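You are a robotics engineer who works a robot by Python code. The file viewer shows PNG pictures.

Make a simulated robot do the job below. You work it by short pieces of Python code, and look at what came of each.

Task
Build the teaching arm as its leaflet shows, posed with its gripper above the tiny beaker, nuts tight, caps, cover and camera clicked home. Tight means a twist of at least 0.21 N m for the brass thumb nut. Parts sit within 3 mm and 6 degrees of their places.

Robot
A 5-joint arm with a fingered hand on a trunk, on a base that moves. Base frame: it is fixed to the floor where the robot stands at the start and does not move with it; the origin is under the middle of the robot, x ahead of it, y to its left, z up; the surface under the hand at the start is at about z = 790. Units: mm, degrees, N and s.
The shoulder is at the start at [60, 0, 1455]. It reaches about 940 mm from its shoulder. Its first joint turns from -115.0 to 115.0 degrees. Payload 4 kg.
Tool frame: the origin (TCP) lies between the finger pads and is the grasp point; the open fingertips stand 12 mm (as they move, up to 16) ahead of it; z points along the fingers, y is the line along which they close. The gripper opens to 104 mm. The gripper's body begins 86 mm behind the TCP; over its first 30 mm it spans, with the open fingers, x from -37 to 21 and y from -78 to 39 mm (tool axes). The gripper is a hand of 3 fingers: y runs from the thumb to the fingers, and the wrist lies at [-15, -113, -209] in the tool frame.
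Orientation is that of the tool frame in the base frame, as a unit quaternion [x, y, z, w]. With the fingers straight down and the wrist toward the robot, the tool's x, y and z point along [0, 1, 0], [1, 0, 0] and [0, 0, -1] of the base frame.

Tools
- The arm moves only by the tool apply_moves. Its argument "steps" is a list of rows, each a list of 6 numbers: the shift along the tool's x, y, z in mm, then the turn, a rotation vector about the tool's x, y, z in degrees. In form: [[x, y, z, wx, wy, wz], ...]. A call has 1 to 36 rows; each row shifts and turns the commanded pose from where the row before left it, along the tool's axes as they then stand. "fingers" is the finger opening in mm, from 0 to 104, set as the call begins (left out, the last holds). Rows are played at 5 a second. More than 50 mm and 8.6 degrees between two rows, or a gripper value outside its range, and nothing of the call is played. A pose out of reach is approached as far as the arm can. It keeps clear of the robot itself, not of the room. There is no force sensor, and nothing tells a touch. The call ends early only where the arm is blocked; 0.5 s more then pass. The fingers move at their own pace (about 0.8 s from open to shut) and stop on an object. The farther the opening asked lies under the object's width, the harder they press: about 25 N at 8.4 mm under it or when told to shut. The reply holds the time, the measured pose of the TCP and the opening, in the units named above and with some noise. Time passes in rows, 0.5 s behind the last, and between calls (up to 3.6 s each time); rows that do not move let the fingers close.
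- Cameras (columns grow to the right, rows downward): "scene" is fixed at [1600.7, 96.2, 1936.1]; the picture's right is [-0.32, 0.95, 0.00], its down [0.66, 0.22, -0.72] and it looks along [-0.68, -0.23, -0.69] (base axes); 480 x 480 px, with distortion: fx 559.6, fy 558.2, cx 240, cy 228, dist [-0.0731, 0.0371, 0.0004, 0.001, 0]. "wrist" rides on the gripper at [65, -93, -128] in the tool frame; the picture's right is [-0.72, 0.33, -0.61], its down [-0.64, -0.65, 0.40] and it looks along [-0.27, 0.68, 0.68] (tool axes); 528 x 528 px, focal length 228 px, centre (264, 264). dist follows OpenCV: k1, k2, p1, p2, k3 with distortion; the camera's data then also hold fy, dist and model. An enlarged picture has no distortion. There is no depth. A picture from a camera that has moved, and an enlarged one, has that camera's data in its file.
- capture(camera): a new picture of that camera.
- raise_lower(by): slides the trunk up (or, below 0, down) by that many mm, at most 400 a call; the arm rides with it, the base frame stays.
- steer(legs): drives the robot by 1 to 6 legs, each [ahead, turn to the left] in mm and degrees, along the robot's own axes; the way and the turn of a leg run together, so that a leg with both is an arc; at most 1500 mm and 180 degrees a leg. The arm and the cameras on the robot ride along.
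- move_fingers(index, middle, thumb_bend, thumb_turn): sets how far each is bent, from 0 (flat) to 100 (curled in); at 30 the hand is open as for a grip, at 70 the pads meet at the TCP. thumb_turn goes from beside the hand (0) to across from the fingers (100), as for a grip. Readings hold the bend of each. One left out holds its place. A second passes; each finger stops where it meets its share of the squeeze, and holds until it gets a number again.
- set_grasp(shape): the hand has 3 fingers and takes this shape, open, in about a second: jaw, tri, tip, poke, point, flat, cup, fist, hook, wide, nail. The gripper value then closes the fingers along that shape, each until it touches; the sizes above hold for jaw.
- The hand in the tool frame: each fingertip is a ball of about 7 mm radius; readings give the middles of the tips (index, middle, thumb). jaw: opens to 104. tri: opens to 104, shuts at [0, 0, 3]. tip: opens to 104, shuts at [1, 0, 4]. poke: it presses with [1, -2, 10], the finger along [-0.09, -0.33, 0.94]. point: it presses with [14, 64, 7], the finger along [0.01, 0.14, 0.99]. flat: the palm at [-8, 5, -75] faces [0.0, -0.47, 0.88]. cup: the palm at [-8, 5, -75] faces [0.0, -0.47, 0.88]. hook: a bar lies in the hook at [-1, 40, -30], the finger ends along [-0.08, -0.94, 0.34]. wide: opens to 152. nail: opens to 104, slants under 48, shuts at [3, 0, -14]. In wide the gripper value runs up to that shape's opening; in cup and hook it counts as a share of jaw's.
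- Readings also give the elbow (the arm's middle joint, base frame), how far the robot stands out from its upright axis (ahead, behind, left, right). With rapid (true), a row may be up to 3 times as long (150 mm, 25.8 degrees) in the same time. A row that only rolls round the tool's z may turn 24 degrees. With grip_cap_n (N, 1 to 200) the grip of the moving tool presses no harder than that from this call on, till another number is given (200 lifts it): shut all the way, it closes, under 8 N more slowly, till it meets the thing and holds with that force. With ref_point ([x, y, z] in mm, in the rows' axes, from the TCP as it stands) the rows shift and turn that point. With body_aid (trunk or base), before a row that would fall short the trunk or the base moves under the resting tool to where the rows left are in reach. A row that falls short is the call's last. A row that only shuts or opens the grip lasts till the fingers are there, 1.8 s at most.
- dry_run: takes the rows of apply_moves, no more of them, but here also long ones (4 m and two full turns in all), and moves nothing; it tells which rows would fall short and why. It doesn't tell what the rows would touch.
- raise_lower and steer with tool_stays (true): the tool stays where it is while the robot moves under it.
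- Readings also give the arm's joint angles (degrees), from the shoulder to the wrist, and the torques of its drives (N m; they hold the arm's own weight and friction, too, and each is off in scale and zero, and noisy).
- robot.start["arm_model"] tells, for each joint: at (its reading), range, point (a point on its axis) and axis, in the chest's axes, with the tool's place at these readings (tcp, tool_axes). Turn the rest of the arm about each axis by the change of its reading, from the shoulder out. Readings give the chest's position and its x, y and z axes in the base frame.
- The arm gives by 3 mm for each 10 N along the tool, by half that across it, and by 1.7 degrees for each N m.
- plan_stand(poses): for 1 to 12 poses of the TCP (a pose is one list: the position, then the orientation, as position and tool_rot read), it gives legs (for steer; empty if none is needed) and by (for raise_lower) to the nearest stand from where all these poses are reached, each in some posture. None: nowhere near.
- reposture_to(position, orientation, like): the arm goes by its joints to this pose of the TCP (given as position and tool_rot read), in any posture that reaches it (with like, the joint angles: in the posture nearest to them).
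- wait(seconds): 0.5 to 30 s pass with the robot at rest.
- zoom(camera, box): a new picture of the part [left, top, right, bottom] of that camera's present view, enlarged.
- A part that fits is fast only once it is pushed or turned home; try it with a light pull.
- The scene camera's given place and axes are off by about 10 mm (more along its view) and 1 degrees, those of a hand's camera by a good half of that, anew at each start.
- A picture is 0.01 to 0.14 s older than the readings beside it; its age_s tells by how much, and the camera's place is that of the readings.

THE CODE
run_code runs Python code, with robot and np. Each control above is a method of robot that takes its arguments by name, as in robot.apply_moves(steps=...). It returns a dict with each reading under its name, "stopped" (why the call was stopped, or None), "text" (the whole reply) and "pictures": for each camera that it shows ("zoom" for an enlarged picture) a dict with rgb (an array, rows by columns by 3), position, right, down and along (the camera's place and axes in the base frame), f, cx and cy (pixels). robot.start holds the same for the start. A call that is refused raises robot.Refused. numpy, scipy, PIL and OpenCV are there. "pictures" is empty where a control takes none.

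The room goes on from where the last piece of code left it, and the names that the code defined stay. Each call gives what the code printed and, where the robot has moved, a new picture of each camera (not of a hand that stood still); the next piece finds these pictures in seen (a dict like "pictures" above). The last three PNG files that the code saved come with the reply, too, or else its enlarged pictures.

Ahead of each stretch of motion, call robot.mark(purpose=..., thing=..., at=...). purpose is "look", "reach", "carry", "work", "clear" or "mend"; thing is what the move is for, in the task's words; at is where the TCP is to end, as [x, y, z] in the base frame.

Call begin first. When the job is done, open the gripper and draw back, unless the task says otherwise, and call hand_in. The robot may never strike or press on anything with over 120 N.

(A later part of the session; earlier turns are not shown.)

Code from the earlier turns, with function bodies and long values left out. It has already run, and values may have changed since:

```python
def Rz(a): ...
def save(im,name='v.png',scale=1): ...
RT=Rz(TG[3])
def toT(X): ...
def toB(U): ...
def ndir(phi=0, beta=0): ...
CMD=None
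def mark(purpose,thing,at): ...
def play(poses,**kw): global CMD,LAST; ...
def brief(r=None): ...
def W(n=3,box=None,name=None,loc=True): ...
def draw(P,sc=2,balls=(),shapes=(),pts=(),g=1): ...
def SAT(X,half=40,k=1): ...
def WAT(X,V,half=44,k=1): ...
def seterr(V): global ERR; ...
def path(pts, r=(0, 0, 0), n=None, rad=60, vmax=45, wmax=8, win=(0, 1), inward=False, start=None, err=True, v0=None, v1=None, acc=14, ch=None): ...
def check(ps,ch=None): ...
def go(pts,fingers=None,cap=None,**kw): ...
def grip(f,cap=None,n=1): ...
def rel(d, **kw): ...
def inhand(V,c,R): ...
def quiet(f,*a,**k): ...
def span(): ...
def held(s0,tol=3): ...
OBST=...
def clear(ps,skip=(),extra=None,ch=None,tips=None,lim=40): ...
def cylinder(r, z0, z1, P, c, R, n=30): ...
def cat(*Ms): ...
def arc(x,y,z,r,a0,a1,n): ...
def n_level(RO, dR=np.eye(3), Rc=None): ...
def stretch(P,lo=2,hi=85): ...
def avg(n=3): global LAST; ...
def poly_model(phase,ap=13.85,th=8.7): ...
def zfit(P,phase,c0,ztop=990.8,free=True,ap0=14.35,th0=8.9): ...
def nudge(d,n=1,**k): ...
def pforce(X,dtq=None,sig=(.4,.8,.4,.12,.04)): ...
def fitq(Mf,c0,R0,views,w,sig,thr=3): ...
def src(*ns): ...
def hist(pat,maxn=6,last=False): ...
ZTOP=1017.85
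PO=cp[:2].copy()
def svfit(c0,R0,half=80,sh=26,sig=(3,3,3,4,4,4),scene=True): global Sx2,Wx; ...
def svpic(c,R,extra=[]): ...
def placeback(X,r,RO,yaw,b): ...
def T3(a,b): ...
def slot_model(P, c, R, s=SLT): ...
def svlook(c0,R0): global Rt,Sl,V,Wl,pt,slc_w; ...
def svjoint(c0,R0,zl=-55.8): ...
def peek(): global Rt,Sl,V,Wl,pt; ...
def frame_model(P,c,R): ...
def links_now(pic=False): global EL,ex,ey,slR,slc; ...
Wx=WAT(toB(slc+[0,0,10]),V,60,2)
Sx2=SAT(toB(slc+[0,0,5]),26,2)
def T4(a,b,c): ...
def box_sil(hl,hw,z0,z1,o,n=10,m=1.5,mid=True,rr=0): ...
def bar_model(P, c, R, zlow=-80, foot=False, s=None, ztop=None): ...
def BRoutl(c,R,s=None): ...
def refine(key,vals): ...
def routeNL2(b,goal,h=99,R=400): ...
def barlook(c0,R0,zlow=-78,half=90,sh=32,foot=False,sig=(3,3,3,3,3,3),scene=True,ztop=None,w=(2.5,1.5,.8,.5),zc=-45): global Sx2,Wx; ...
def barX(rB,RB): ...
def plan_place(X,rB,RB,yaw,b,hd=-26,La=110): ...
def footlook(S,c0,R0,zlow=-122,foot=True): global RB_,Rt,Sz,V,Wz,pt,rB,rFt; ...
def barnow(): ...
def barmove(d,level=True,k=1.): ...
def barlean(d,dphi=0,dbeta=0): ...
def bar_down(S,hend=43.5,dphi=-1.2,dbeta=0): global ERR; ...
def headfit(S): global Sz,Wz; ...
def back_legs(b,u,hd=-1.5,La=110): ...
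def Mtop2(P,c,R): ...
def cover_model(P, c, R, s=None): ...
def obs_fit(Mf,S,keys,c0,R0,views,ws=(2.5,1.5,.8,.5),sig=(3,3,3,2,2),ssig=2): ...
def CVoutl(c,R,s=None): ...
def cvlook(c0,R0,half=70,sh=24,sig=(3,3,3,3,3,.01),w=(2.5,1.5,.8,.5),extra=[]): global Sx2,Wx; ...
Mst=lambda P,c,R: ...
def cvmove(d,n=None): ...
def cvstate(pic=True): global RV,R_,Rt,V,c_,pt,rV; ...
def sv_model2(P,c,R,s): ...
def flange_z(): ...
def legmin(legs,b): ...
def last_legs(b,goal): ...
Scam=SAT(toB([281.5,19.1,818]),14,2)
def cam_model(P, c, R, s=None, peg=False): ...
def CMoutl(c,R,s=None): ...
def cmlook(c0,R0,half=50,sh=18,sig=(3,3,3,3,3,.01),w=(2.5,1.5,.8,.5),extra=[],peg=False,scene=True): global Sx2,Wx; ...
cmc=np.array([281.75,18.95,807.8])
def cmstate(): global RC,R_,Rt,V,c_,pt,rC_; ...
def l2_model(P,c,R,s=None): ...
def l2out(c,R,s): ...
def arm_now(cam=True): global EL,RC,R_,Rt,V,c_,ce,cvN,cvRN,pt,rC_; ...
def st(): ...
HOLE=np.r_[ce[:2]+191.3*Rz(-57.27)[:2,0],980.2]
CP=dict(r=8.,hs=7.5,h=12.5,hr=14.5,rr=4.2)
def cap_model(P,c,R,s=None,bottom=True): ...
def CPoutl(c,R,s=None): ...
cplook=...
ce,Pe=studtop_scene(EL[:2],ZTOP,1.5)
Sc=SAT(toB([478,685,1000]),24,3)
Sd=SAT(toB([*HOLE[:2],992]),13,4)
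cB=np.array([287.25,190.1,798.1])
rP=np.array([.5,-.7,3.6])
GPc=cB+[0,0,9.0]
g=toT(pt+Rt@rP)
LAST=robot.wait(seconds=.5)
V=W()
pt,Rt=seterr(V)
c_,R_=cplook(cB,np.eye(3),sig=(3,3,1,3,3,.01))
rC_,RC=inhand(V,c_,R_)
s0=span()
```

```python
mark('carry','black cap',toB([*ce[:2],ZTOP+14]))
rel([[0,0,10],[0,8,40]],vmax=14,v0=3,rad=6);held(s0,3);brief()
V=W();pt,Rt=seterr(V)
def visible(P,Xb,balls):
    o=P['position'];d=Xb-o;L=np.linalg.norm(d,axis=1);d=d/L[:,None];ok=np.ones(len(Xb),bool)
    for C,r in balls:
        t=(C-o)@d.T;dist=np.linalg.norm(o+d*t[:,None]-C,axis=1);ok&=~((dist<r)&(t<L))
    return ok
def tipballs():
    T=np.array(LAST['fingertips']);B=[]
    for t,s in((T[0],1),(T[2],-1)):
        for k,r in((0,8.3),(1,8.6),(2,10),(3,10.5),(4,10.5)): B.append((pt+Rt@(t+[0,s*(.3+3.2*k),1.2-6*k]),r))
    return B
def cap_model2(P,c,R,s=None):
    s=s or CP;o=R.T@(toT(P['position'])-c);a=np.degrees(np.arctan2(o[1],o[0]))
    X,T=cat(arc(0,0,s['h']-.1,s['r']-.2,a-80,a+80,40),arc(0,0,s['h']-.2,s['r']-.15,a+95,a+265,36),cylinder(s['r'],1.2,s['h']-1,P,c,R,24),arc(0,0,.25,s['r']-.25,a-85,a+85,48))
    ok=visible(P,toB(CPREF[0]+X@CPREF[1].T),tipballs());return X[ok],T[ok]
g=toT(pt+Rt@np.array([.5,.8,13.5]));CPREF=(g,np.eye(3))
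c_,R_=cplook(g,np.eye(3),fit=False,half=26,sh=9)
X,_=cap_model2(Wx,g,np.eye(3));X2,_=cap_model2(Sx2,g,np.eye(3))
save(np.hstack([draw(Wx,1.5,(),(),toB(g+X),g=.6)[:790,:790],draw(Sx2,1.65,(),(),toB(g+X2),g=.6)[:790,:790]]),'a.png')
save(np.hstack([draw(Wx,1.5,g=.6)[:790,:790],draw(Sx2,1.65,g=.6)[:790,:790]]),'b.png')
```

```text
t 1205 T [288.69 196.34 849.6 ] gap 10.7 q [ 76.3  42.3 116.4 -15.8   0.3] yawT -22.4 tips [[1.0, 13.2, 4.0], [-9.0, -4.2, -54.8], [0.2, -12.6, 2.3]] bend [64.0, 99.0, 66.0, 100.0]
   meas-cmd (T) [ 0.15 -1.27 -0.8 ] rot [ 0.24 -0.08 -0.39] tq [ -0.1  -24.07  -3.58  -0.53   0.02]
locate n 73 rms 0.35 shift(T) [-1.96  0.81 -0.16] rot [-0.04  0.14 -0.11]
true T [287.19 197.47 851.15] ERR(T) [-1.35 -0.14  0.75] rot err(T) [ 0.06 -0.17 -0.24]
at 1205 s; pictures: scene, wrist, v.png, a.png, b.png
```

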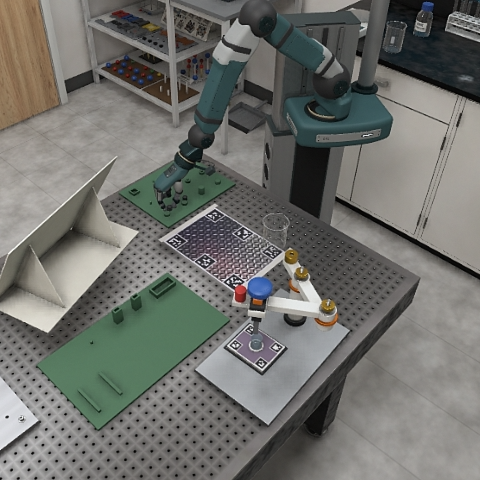

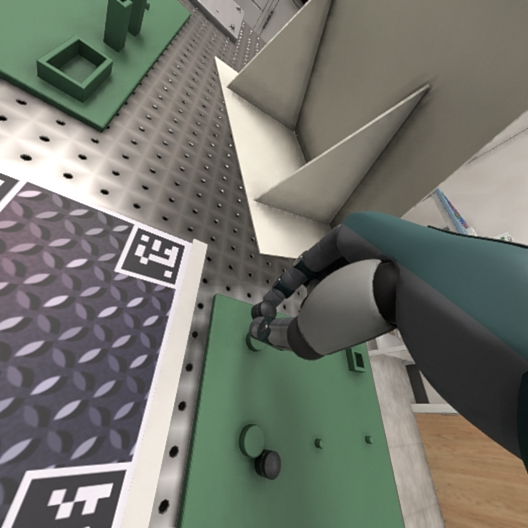

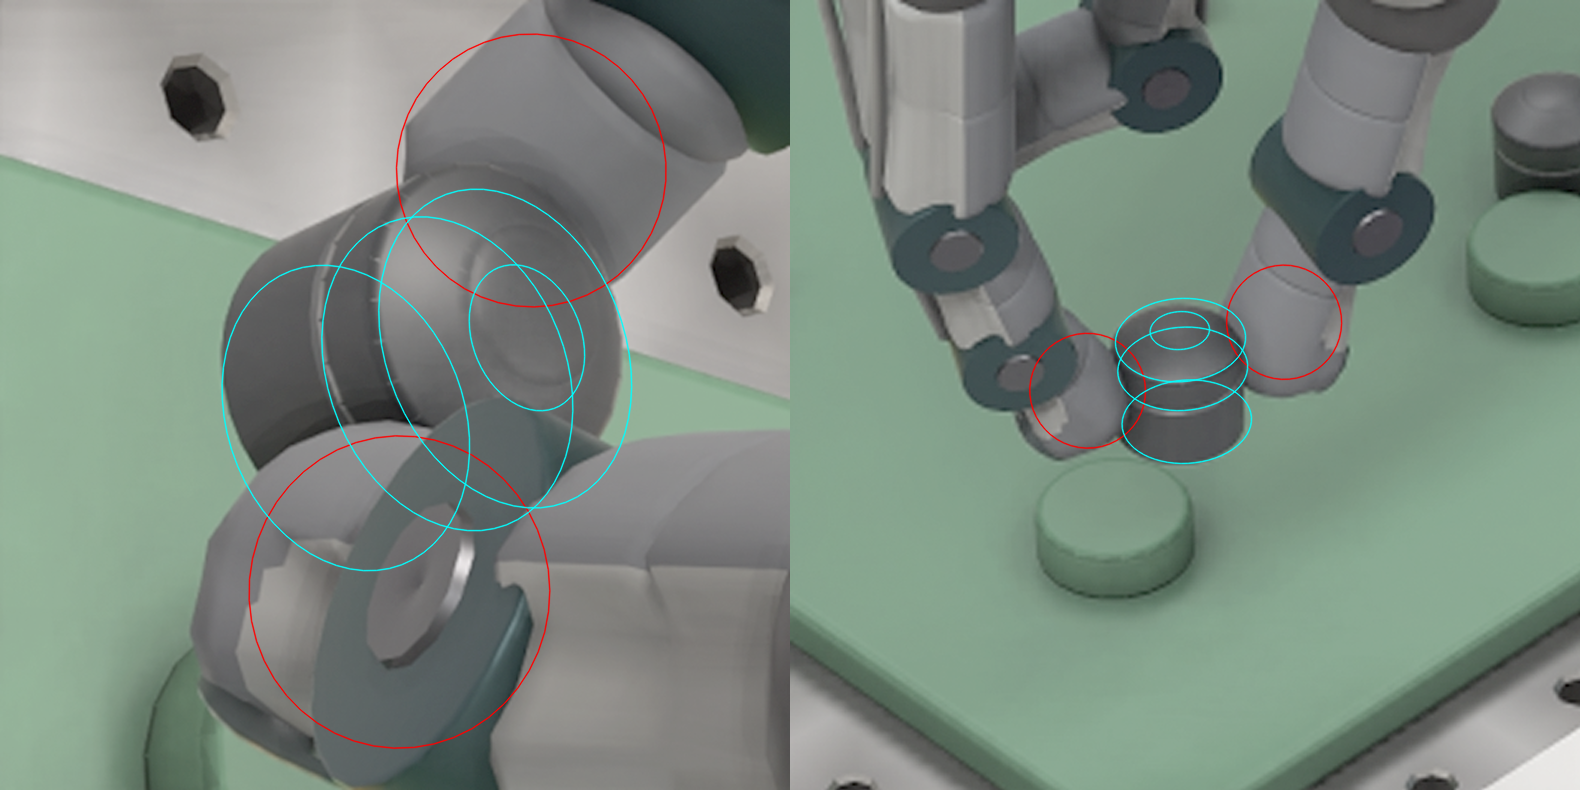

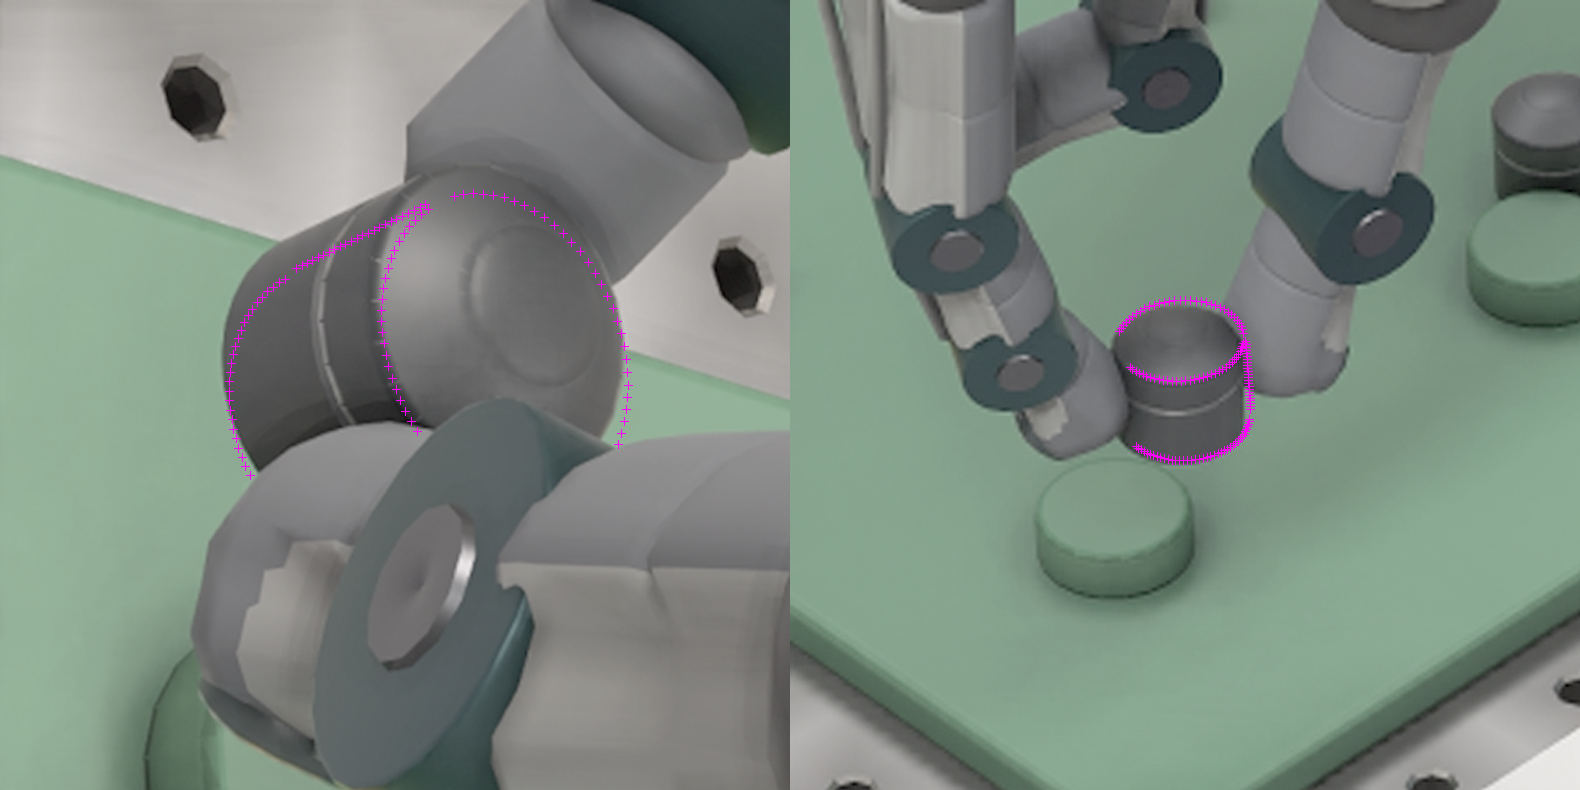

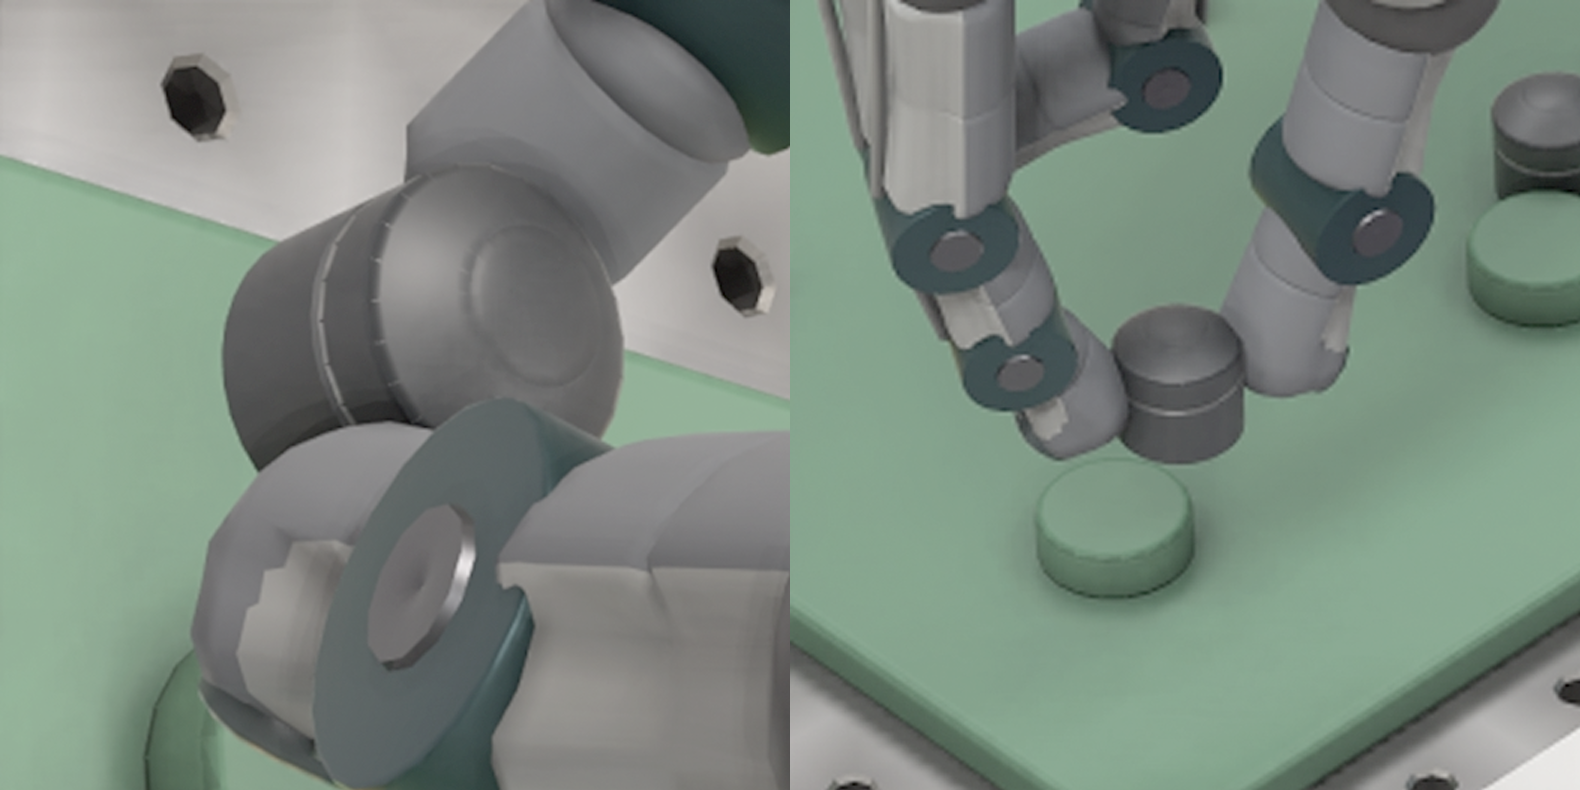

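```python
def cap_modelA(P,c,R,s=None):
    s=s or CP;o=R.T@(toT(P['position'])-c);a=np.degrees(np.arctan2(o[1],o[0]))
    return cat(arc(0,0,s['h']-.1,s['r']-.2,a-80,a+80,40),arc(0,0,s['hf'],s['r']-.15,a+95,a+265,36),cylinder(s['r'],1.2,s['h']-1,P,c,R,24),arc(0,0,.25,s['r']-.25,a-85,a+85,48))
def cap_model2(P,c,R,s=None):
    X,T=cap_modelA(P,c,R,s);ok=visible(P,toB(CPREF[0]+X@CPREF[1].T),tipballs());return X[ok],T[ok]
CP['hf']=12.9
def capfit(c0,R0,views,sig=(2,2,2,4,4,.01),multi=True):
    global CPREF
    CPREF=(c0,R0)
    offs=[np.zeros(3)]+([s*np.eye(3)[k] for k in range(3) for s in(-1.2,1.2)] if multi else [])
    Rs=[fitq(cap_model2,c0+o,R0,views,(1.3,.8,.5,.3),sig,thr=2) for o in offs]
    c,R,n,m=max(Rs,key=lambda r:r[2]);CPREF=(c,R)
    return fitq(cap_model2,c,R,views,(.5,.3),sig,thr=2)
c_,R_,n,m=capfit(g+RT.T@Rt@[0,.8,0],np.eye(3),[Sx2,Wx]);print(c_.round(2),np.degrees(R_[:2,2]).round(1),n,m)
CPREF=(c_,R_)
c3,R3,s3=obs_fit(cap_model2,CP,['r','h','hf'],c_,R_,[Sx2,Wx],ws=(.6,.4,.3),sig=(2,2,2,4,4),ssig=.7)
for P in(Sx2,Wx):
    c,R,n,m=fitq(lambda P,c,R:cap_model2(P,c,R,s3),c3,R3,[P],(.5,.3),(2,2,2,4,4,.01),thr=2);print(c.round(2),np.degrees(R[:2,2]).round(1),n,m)
rC_,RC=inhand(V,c3,R3);print(rC_,np.degrees(RC[:2,2]))
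save(np.hstack([draw(Wx,1.5,(),CPoutl(c3,R3,s3),g=.6)[:790,:790],draw(Sx2,1.65,(),CPoutl(c3,R3,s3),g=.6)[:790,:790]]),'b.png')
```

```text
[289.8  198.44 838.08] [-2.5 -1.1] 219 225
Traceback (most recent call last):
  File "code459", line 16, in <module>
    c3,R3,s3=obs_fit(cap_model2,CP,['r','h','hf'],c_,R_,[Sx2,Wx],ws=(.6,.4,.3),sig=(2,2,2,4,4),ssig=.7)
             ~~~~~~~^^^^^^^^^^^^^^^^^^^^^^^^^^^^^^^^^^^^^^^^^^^^^^^^^^^^^^^^^^^^^^^^^^^^^^^^^^^^^^^^^^^
  File "code418", line 16, in obs_fit
    o=least_squares(f,x,loss='cauchy');x=o.x
  File "code418", line 15, in f
    return np.concatenate([(((projN(P,toB(c2+Mf(P,c,R,s)[0]@R2.T))-e)*n).sum(1))[ok]/sc/.15 for P,(e,n,ok,sc) in zip(views,E)]+[x/sg])
                              ~~~~~~~~~~~~~~~~~~~~~~~~~~~~~~~~~~~~^~
ValueError: operands could not be broadcast together with shapes (113,2) (112,2)
at 1205 s; pictures: none, as the robot has not moved
```

```python
def cap_model2(P,c,R,s=None):
    X,T=cap_modelA(P,c,R,s);X0_,_=cap_modelA(P,*CPREF,CP);ok=visible(P,toB(CPREF[0]+X0_@CPREF[1].T),tipballs());return X[ok],T[ok]
c3,R3,s3=obs_fit(cap_model2,CP,['r','h','hf'],c_,R_,[Sx2,Wx],ws=(.6,.4,.3),sig=(2,2,2,4,4),ssig=.7)
for P in(Sx2,Wx):
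    c,R,n,m=fitq(lambda P,c,R:cap_model2(P,c,R,s3),c3,R3,[P],(.5,.3),(2,2,2,4,4,.01),thr=2);print(c.round(2),np.degrees(R[:2,2]).round(1),n,m)
rC_,RC=inhand(V,c3,R3);print(rC_,np.degrees(RC[:2,2]))
WA=WAT(toB([193.6,161.2,804]),V,26,3)
cA,RA_,s4=obs_fit(cap_modelA,s3,[],np.array([193.6,161.2,798.1]),np.eye(3),[WA],ws=(1,.6,.4,.3),sig=(2,2,.2,4,4))
save(np.hstack([draw(Wx,1.5,(),CPoutl(c3,R3,s3),g=.6)[:790,:790],draw(Sx2,1.65,(),CPoutl(c3,R3,s3),g=.6)[:790,:790]]),'b.png')
save(draw(WA,1.5,(),CPoutl(cA,RA_,s3),g=.6),'a.png')
```

```text
[289.79 198.46 838.04] tilt [-2.4  -0.87] {'r': np.float64(7.86), 'hs': 8.5, 'h': np.float64(13.2), 'hr': 14.6, 'rr': 3.6, 'hf': np.float64(13.02)} 217 224
[289.47 197.95 837.59] [-2.3 -0.8] 112 115
[289.34 199.04 838.68] [-2.  -1.1] 106 106
[ 1.88  2.01 13.12] [-1.6  -1.75]
[193.84 162.86 799.44] tilt [-0.28 -2.41] {'r': np.float64(7.86), 'hs': 8.5, 'h': np.float64(13.2), 'hr': 14.6, 'rr': 3.6, 'hf': np.float64(13.02)} 144 148
at 1205 s; pictures: b.png, a.png
```

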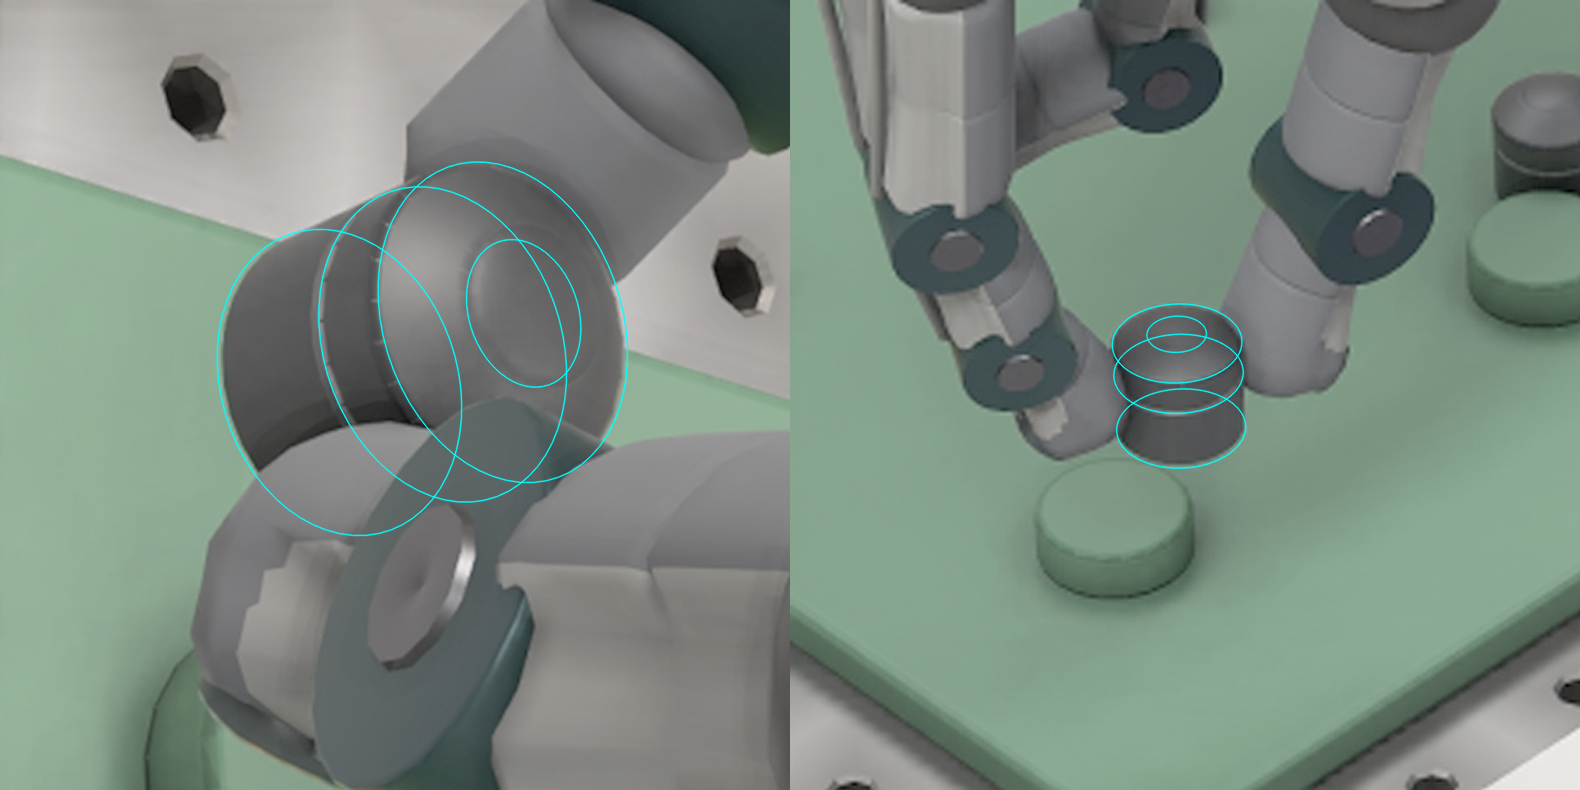

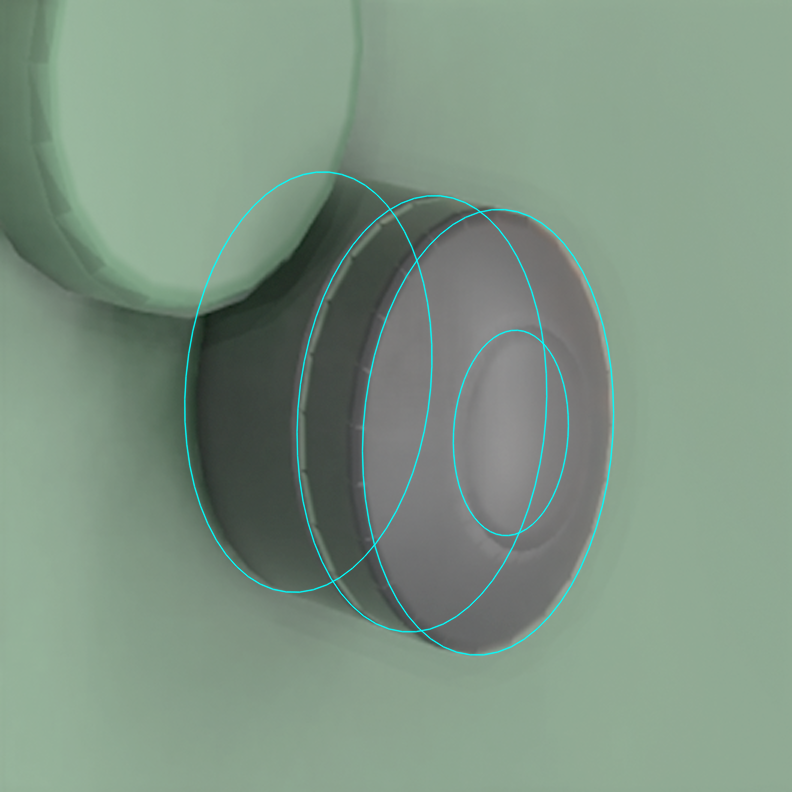

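```python
CP={k:float(v) for k,v in s3.items()};OBST.pop('capB')
def link1_obst(y1):
    d=Rz(y1)[:2,0]
    for k in list(OBST):
        if k.startswith('L1_'): x=int(k[3:]);OBST[k]=(*(PO+x*d),*OBST[k][2:])
print({k:np.round(OBST[k],0).tolist() for k in('stud','post','w1','w2','cw','L1el','L1hex','L1stud','L1hub','L1_-60','L2hub')})
OBST['L1stud']=(*ce[:2],990,ZTOP,4);OBST['nut2']=(*ce[:2],990,1004,15);OBST['nut1']=(*PO,963,976.6,15);OBST['stud']=(*PO,960,990.8,4)
nC=n_level(RC,Rt@CMD[1].T);nC=(nC*.7+ndir(0,0)*.3);nC/=np.linalg.norm(nC);print(nC)
ERR=RT@np.array([-2.,-2.5,0.])
HV=np.r_[ce[:2],ZTOP+7];CPX=[[*(rC_+RC@[0,0,7]),8]]
ps=path([[300,330,1000],[340,640,1075],HV+[-4,-12,36],HV],r=rC_,n=nC,rad=80,v1=2.5,vmax=45,acc=11)
ok=check(ps);cl=clear(ps,extra=CPX,lim=40)
if ok and cl>3:
    play(ps);held(s0,3);brief()
V=W();pt,Rt=seterr(V)
def capstate(ST,show=True,half=28,sh=10,sig=(2,2,2,4,4,.01),multi=True,force=True):
    global V,pt,Rt,c_,R_,rC_,RC,Wx,Sx2
    V=quiet(W);pt,Rt=quiet(seterr,V);g=toT(pt+Rt@rC_)
    Wx=WAT(toB(g+[0,0,1]),V,half,3);Sx2=SAT(toB(g+[0,0,1]),sh,3)
    c_,R_,n,m=capfit(g,RT.T@Rt@RC,[Sx2,Wx],sig,multi);rC_,RC=inhand(V,c_,R_)
    print('cap - stud top',(c_-ST).round(2),'tilt',np.degrees(R_[:2,2]).round(1),n,m,'in hand',rC_.round(1),'F',pforce(c_+[0,0,8])[0].round(1) if force else '','ERR',(ERR@RT).round(1),'span %.1f'%span())
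    ex_=[('c',[*ST,2.85]),('c',[*ST[:2],ST[2]-1.2,4]),('c',[*ST[:2],ST[2]-14,4])]
    if show: save(np.hstack([draw(Wx,1.5,(),CPoutl(c_,R_)+ex_,g=.7)[:790,:790],draw(Sx2,1.65,(),CPoutl(c_,R_)+ex_,g=.7)[:790,:790]]))
ST=np.r_[ce[:2],ZTOP]
capstate(ST,force=False)
```

```text
{'stud': [328.0, 710.0, 802.0, 991.0, 4.0], 'post': [328.0, 710.0, 802.0, 960.0, 12.0], 'w1': [328.0, 710.0, 960.0, 977.0, 18.0], 'w2': [386.0, 826.0, 989.0, 1005.0, 18.0], 'cw': [300.0, 660.0, 960.0, 980.0, 16.0], 'L1el': [386.0, 826.0, 938.0, 962.0, 21.0], 'L1hex': [386.0, 826.0, 962.0, 990.0, 11.0], 'L1stud': [386.0, 826.0, 962.0, 1020.0, 4.0], 'L1hub': [328.0, 710.0, 938.0, 962.0, 21.0], 'L1_-60': [302.0, 656.0, 938.0, 962.0, 14.0], 'L2hub': [388.0, 825.0, 968.0, 989.0, 21.0]}
[0.02 0.02 1.  ]
rows 22 q range [ 19.2   16.87  56.56 -15.41  -2.06] [ 76.33  52.21 121.08  36.22   0.01] ok
clear {'stubB': (35, 0, 35), 'w2': (19, 22, 35), 'L1hex': (34, 22, 35), 'L1stud': (6, 22, 35), 'L2_15': (35, 22, 35), 'L2_30': (37, 22, 35), 'L2hub': (35, 22, 35), 'nut2': (20, 22, 35)}
t 1210 T [ 391.15  825.42 1036.7 ] gap 8.2 q [19.1 52.1 57.  35.  -1.9] yawT 36.7 tips [[0.8, 12.8, 4.6], [-8.3, -3.4, -55.6], [0.2, -12.6, 2.3]] bend [64.0, 98.0, 67.0, 100.0]
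   meas-cmd (T) [ 1.54  0.02 -1.35] rot [ 0.15 -0.16 -0.06] tq [ -0.32 -32.5   -6.26  -0.58  -0.01]
locate n 26 rms 0.29 shift(T) [-2.07 -3.25 -0.73] rot [-0.01 -0.03 -0.08]
true T [ 388.76  822.13 1037.27] ERR(T) [-0.85 -3.28 -0.78] rot err(T) [ 0.35 -0.07 -0.04]
cap - stud top [ 0.05 -0.46  6.97] tilt [-0.1 -0.4] 124 129 in hand [ 2.7  1.2 12.4] F  ERR [-0.8 -3.3 -0.8] span 25.4
at 1210 s; pictures: scene, wrist, v.png
```

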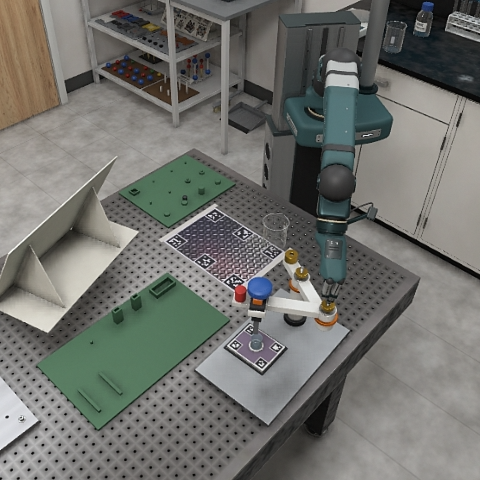

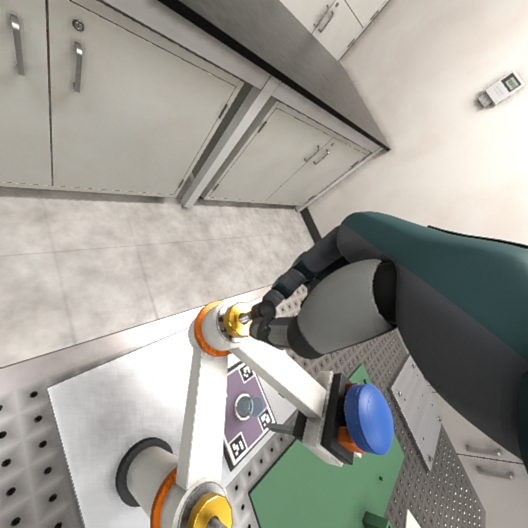

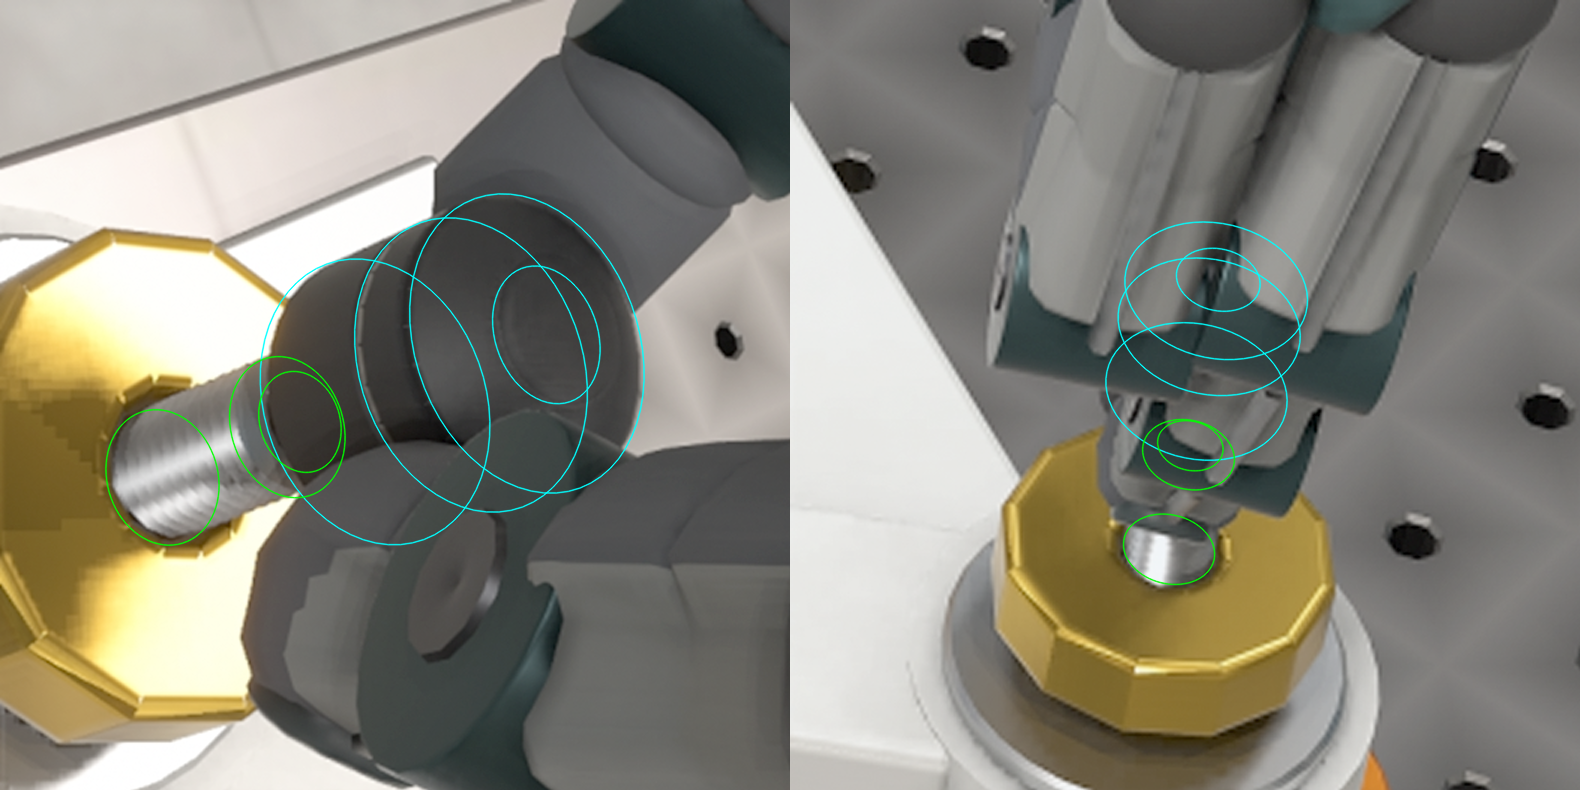

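```python
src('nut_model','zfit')
rC0=np.array([1.88,2.01,13.12])
def studw(ST,znut,ph,zhi=-2.5):
    P=WAT(toB([*ST[:2],znut]),V,36,3);d=znut-ST[2]
    def Mf(P,c,R):
        X,T=cat(cylinder(3.95,d+1,zhi,P,c,R,20),arc(0,0,d,3.95,0,355,2))
        X,T=X[:-2],T[:-2]
        ok=visible(P,toB(ST+X),tipballs()+[(toB(c_+[0,0,z]),8.3) for z in(4,8)]);return X[ok],T[ok]
    return P,Mf
def capw(zprior,sig=(2,2,2,4,4,.01)):
    global CPREF
    g=toT(pt+Rt@rC_);c,R,n,m=capfit(g,RT.T@Rt@RC,[Wx],sig)
    r,Rc=inhand(V,c,R);o=Rt.T@(V['position']-pt);r2=o+(r-o)*(zprior-o[2])/(r[2]-o[2])
    print('cap fit',r.round(2),'->',r2.round(2),'tilt',np.degrees(R[:2,2]).round(1),n,m);return toT(pt+Rt@r2),R,r2,Rc
c_,R_,rC_,RC=capw(13.12)
Wn=stretch(WAT(toB([*ST[:2],1002]),V,36,3),1,99)
for ph in (None,):
    R_s=[zfit(Wn,p0,np.r_[ST[:2],1004],free=True,ap0=14.5,th0=8.6,ztop=ZTOP) for p0 in range(0,30,6)]
    for r in R_s:print(np.round(r[0],2),r[1:])
P,Mf=studw(ST,1004,0);c,R,n,m=fitq(Mf,ST,np.eye(3),[P],(1.5,.8,.4),(2,2,.001,.001,.001,.001));print('stud in wrist',c-ST,n,m)
save(draw(Wn,2.5,(),CPoutl(c_,R_)+[('c',[*c[:2],z,4]) for z in(1004,ZTOP-1.2)],g=.9))
```

```text
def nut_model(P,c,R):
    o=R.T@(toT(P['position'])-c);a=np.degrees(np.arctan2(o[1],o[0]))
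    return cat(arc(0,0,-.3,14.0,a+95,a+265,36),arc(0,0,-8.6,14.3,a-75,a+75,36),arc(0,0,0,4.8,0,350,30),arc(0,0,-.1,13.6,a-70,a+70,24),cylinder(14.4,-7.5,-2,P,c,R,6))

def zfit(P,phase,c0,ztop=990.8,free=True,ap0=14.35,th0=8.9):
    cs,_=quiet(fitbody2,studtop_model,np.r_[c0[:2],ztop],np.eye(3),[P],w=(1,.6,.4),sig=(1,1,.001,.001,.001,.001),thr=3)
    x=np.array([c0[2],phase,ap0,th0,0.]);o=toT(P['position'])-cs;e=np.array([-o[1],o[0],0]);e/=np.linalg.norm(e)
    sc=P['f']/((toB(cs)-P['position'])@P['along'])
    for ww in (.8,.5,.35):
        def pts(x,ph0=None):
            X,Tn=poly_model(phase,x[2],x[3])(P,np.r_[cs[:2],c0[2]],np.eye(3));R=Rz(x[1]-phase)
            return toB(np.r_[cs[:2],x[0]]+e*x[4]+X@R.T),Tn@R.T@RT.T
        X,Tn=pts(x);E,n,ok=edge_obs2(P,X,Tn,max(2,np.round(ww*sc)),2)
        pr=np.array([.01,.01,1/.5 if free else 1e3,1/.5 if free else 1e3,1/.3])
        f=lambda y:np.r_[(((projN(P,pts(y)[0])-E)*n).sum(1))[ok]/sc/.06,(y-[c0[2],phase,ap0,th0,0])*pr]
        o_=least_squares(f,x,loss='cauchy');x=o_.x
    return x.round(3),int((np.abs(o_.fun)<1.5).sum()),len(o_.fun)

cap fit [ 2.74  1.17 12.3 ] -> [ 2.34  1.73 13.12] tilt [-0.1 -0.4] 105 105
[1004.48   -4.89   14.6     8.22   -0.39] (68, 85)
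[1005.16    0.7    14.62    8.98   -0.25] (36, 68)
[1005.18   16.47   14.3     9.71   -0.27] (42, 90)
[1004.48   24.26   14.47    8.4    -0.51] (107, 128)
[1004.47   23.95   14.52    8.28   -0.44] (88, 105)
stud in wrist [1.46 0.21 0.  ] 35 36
at 1210 s; pictures: v.png
```

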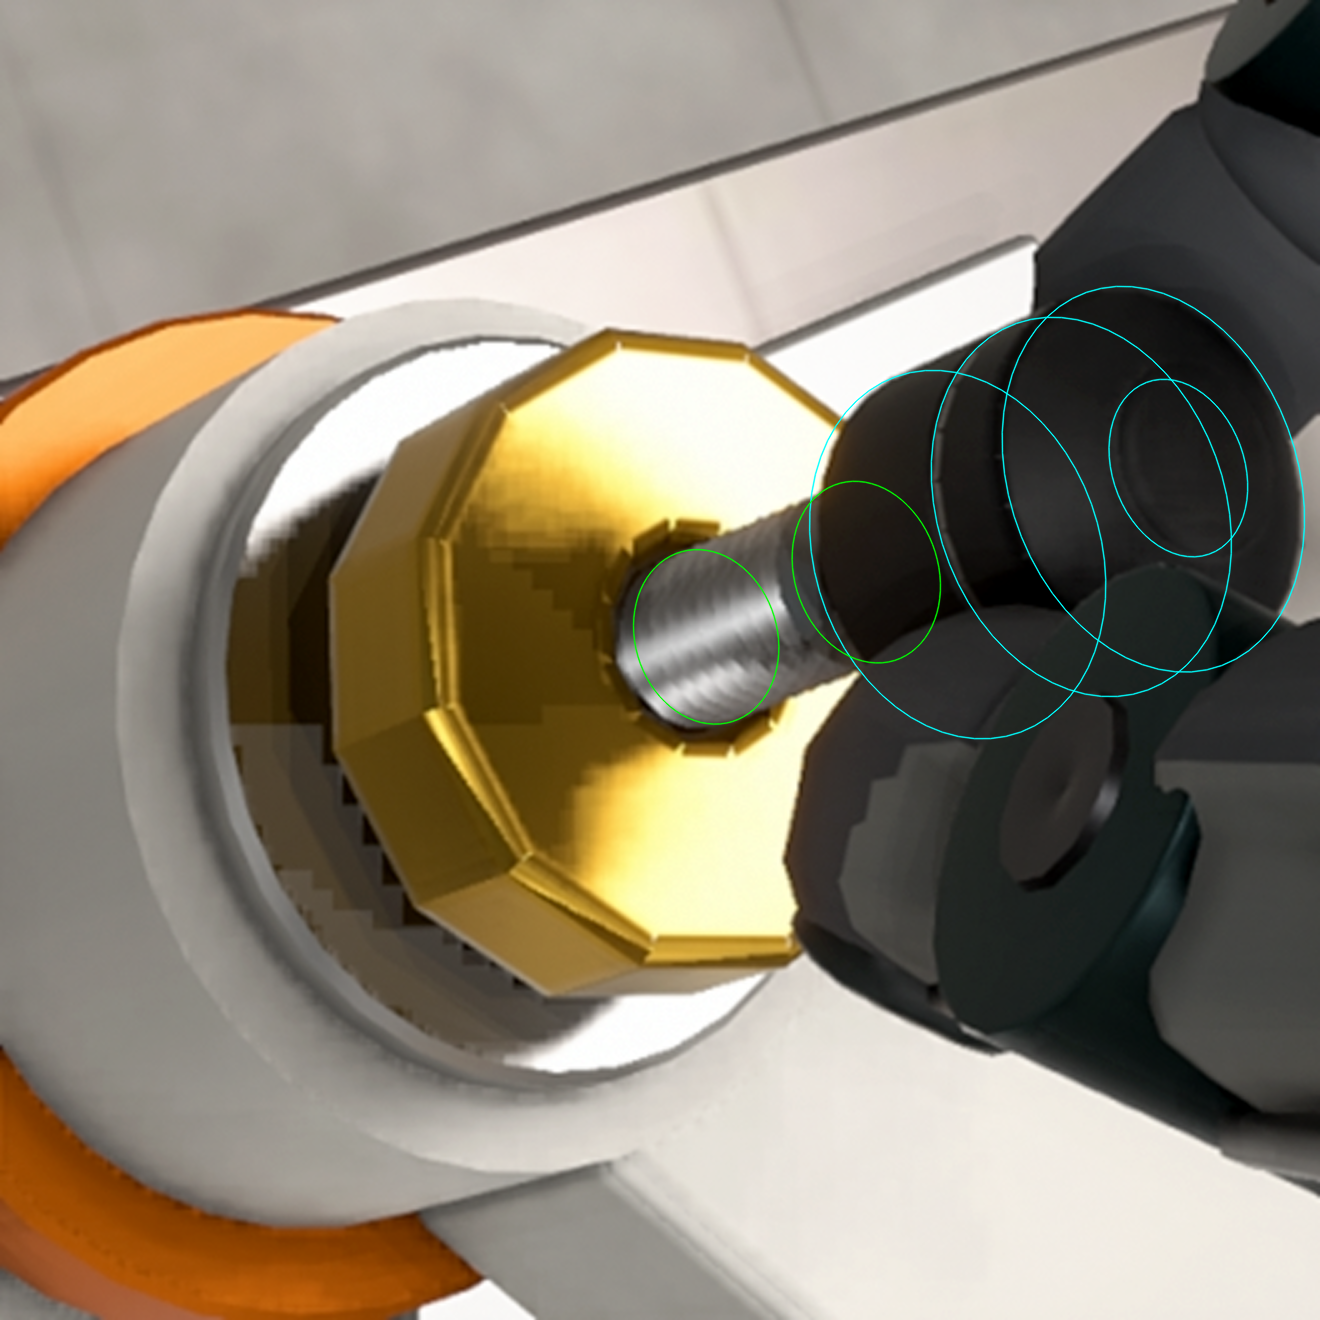

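```python
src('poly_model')
def nutw(ST,zn,ph,pic=False):
    P=stretch(WAT(toB([*ST[:2],zn-2]),V,36,3),1,99);c0=np.r_[ST[:2],zn];M=poly_model(ph,14.5,8.5);B=tipballs()+[(toB(c_+[0,0,z]),8.6) for z in(3,6,9)]
    def Mf(P,c,R):
        X,T=cat(M(P,c0,np.eye(3)),cylinder(3.95,1,4,P,c0,np.eye(3),6));ok=visible(P,toB(c0+X),B);return X[ok],T[ok]
    Rs=[fitq(Mf,c0+[a,b,0],np.eye(3),[P],(.8,.5,.3),(2,2,.001,.001,.001,1)) for a in(-.7,0,.7) for b in(-.7,0,.7)]
    c,R,n,m=max(Rs,key=lambda r:r[2]);o=toT(P['position']);c=o+(c-o)*(zn-o[2])/(c[2]-o[2])
    if pic: save(draw(P,2.5,(),CPoutl(c_,R_)+[('c',[*c[:2],z,4]) for z in(zn,ST[2]-1.2)],toB(c+Mf(P,c,R)[0]@R.T),g=.9))
    return c,n,m
cn,n,m=nutw(ST,1004.3,24.2,True);print('nut in wrist - scene',(cn-ST)[:2].round(2),n,m,'cap - axis',(c_-np.r_[cn[:2],ZTOP]).round(2))
```

```text
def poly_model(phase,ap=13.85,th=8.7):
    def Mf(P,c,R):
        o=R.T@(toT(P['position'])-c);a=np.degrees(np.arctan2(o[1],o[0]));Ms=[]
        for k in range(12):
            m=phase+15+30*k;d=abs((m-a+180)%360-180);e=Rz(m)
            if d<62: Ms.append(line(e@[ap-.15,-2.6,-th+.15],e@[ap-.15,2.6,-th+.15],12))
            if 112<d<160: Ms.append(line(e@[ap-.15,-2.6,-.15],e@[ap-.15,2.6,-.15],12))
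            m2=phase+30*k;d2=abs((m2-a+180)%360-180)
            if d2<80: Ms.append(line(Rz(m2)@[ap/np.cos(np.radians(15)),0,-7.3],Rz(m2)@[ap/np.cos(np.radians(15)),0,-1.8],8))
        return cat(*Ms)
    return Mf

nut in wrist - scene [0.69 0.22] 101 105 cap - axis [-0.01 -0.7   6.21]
at 1210 s; pictures: v.png
```

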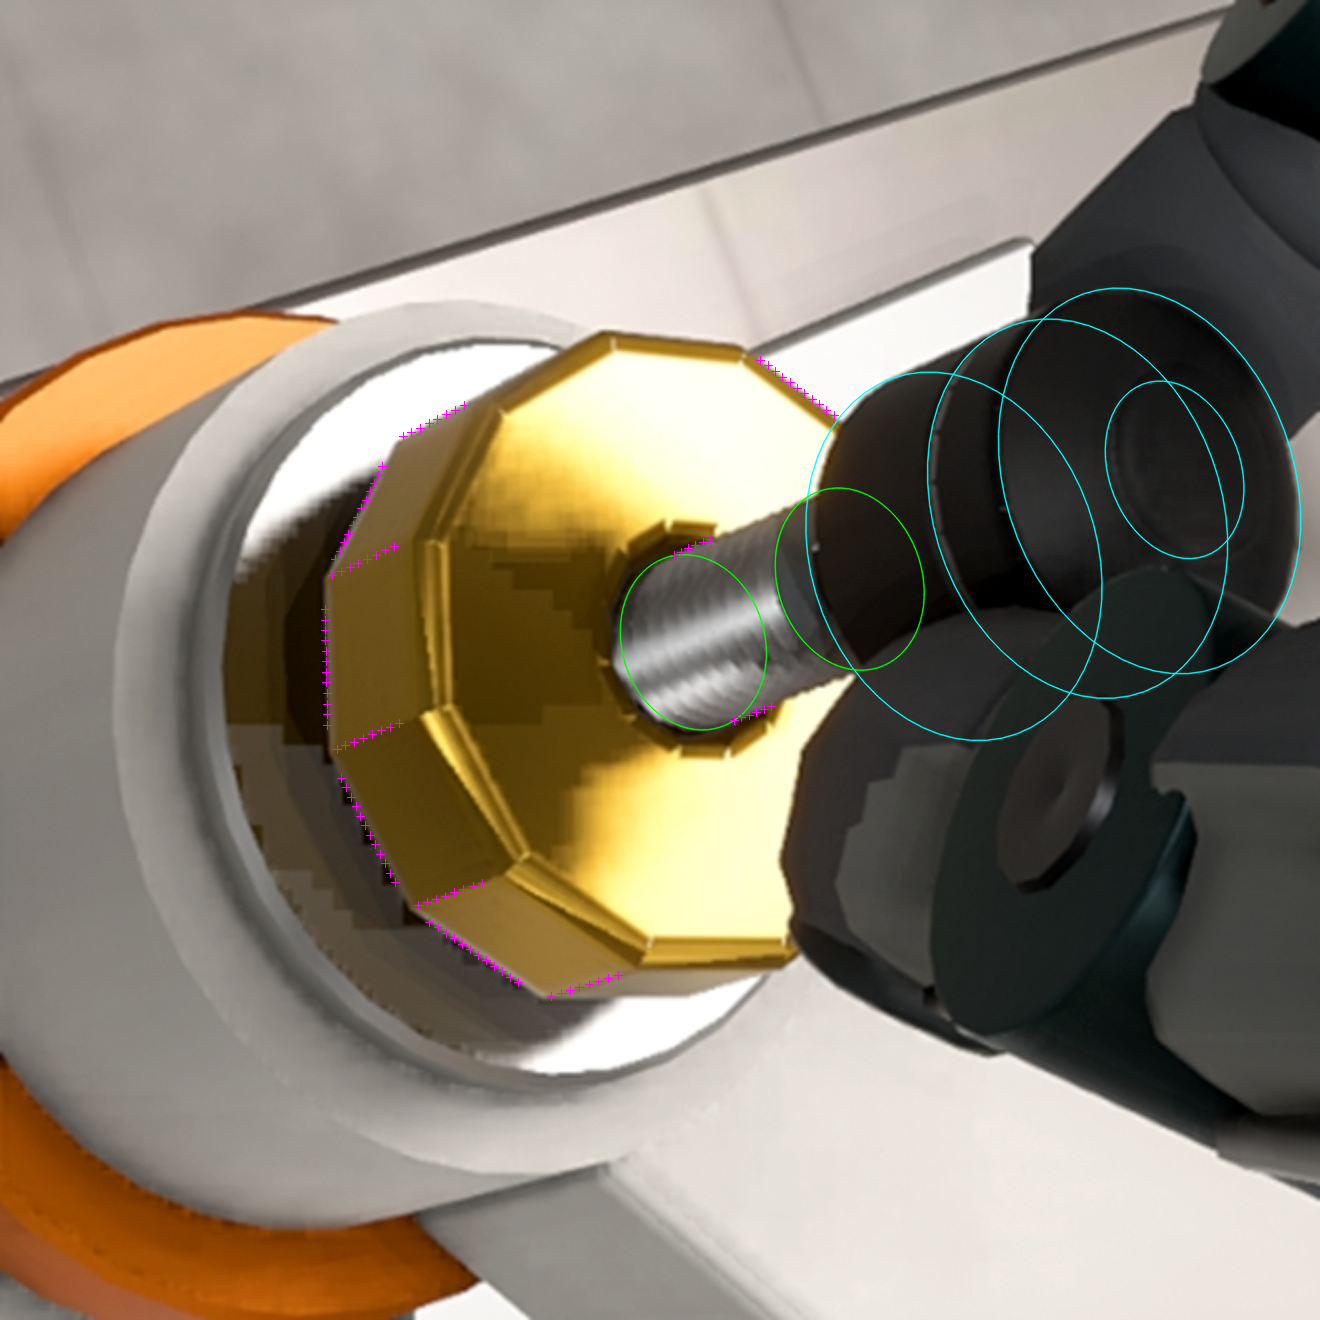

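```python
b0,_,_=avg(2)
def capst(ST,zn,ph,on=False,zprior=13.12,pic=True):
    global V,pt,Rt,c_,R_,rC_,RC,Wx,Sx2,cn
    V=quiet(W);pt,Rt=quiet(seterr,V);g=toT(pt+Rt@rC_)
    Wx=WAT(toB(g+[0,0,1]),V,28,3);Sx2=SAT(toB(g+[0,0,-2]),12,3)
    c_,R_,r,RC=quiet(capw,zprior);cn,n,m=nutw(ST,zn,ph);A=np.r_[cn[:2],ST[2]]
    o=toT(V['position']);d=c_-o;t=((A-o)[:2]@d[:2])/(d[:2]@d[:2]);con=o+t*d
    print('cap - stud top',(c_-A).round(2),'| if on axis',(con-A).round(2),'tilt',np.degrees(R_[:2,2]).round(1),'| nut',(cn-ST)[:2].round(2),n,m)
    if on: c_=con
    rC_,RC=inhand(V,c_,R_)
    print('   in hand',rC_.round(1),'F',pforce(c_+[0,0,8])[0].round(1),'ERR',(ERR@RT).round(1),'TCP z %.2f'%toT(pt)[2],'tips',LAST['fingertips'][::2])
    ex_=[('c',[*A,2.85]),('c',[*A[:2],zn,4])]
    if pic: save(np.hstack([draw(Wx,1.5,(),CPoutl(c_,R_)+ex_,g=.6)[:790,:790],draw(Sx2,1.65,(),CPoutl(c_,R_)+ex_,g=.7)[:790,:790]]))
p0,R0=CMD;e=RT@np.array([0,.7,0])
play([CMD]+[(p0+e+[0,0,-z],R0) for z in(2,4,5.5)]);capst(ST,1004.3,24.2)
```

```text
cap - stud top [-0.28  0.21  1.35] | if on axis [0.   0.2  1.02] tilt [-0.3 -0.4] | nut [0.68 0.3 ] 95 96
   in hand [ 2.3  1.8 13.1] F [ 0.4  0.6 -1. ] ERR [-1.2 -3.  -0.2] TCP z 1032.39 tips [[0.8, 12.8, 4.6], [0.2, -12.6, 2.3]]
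at 1211 s; pictures: scene, wrist, v.png
```

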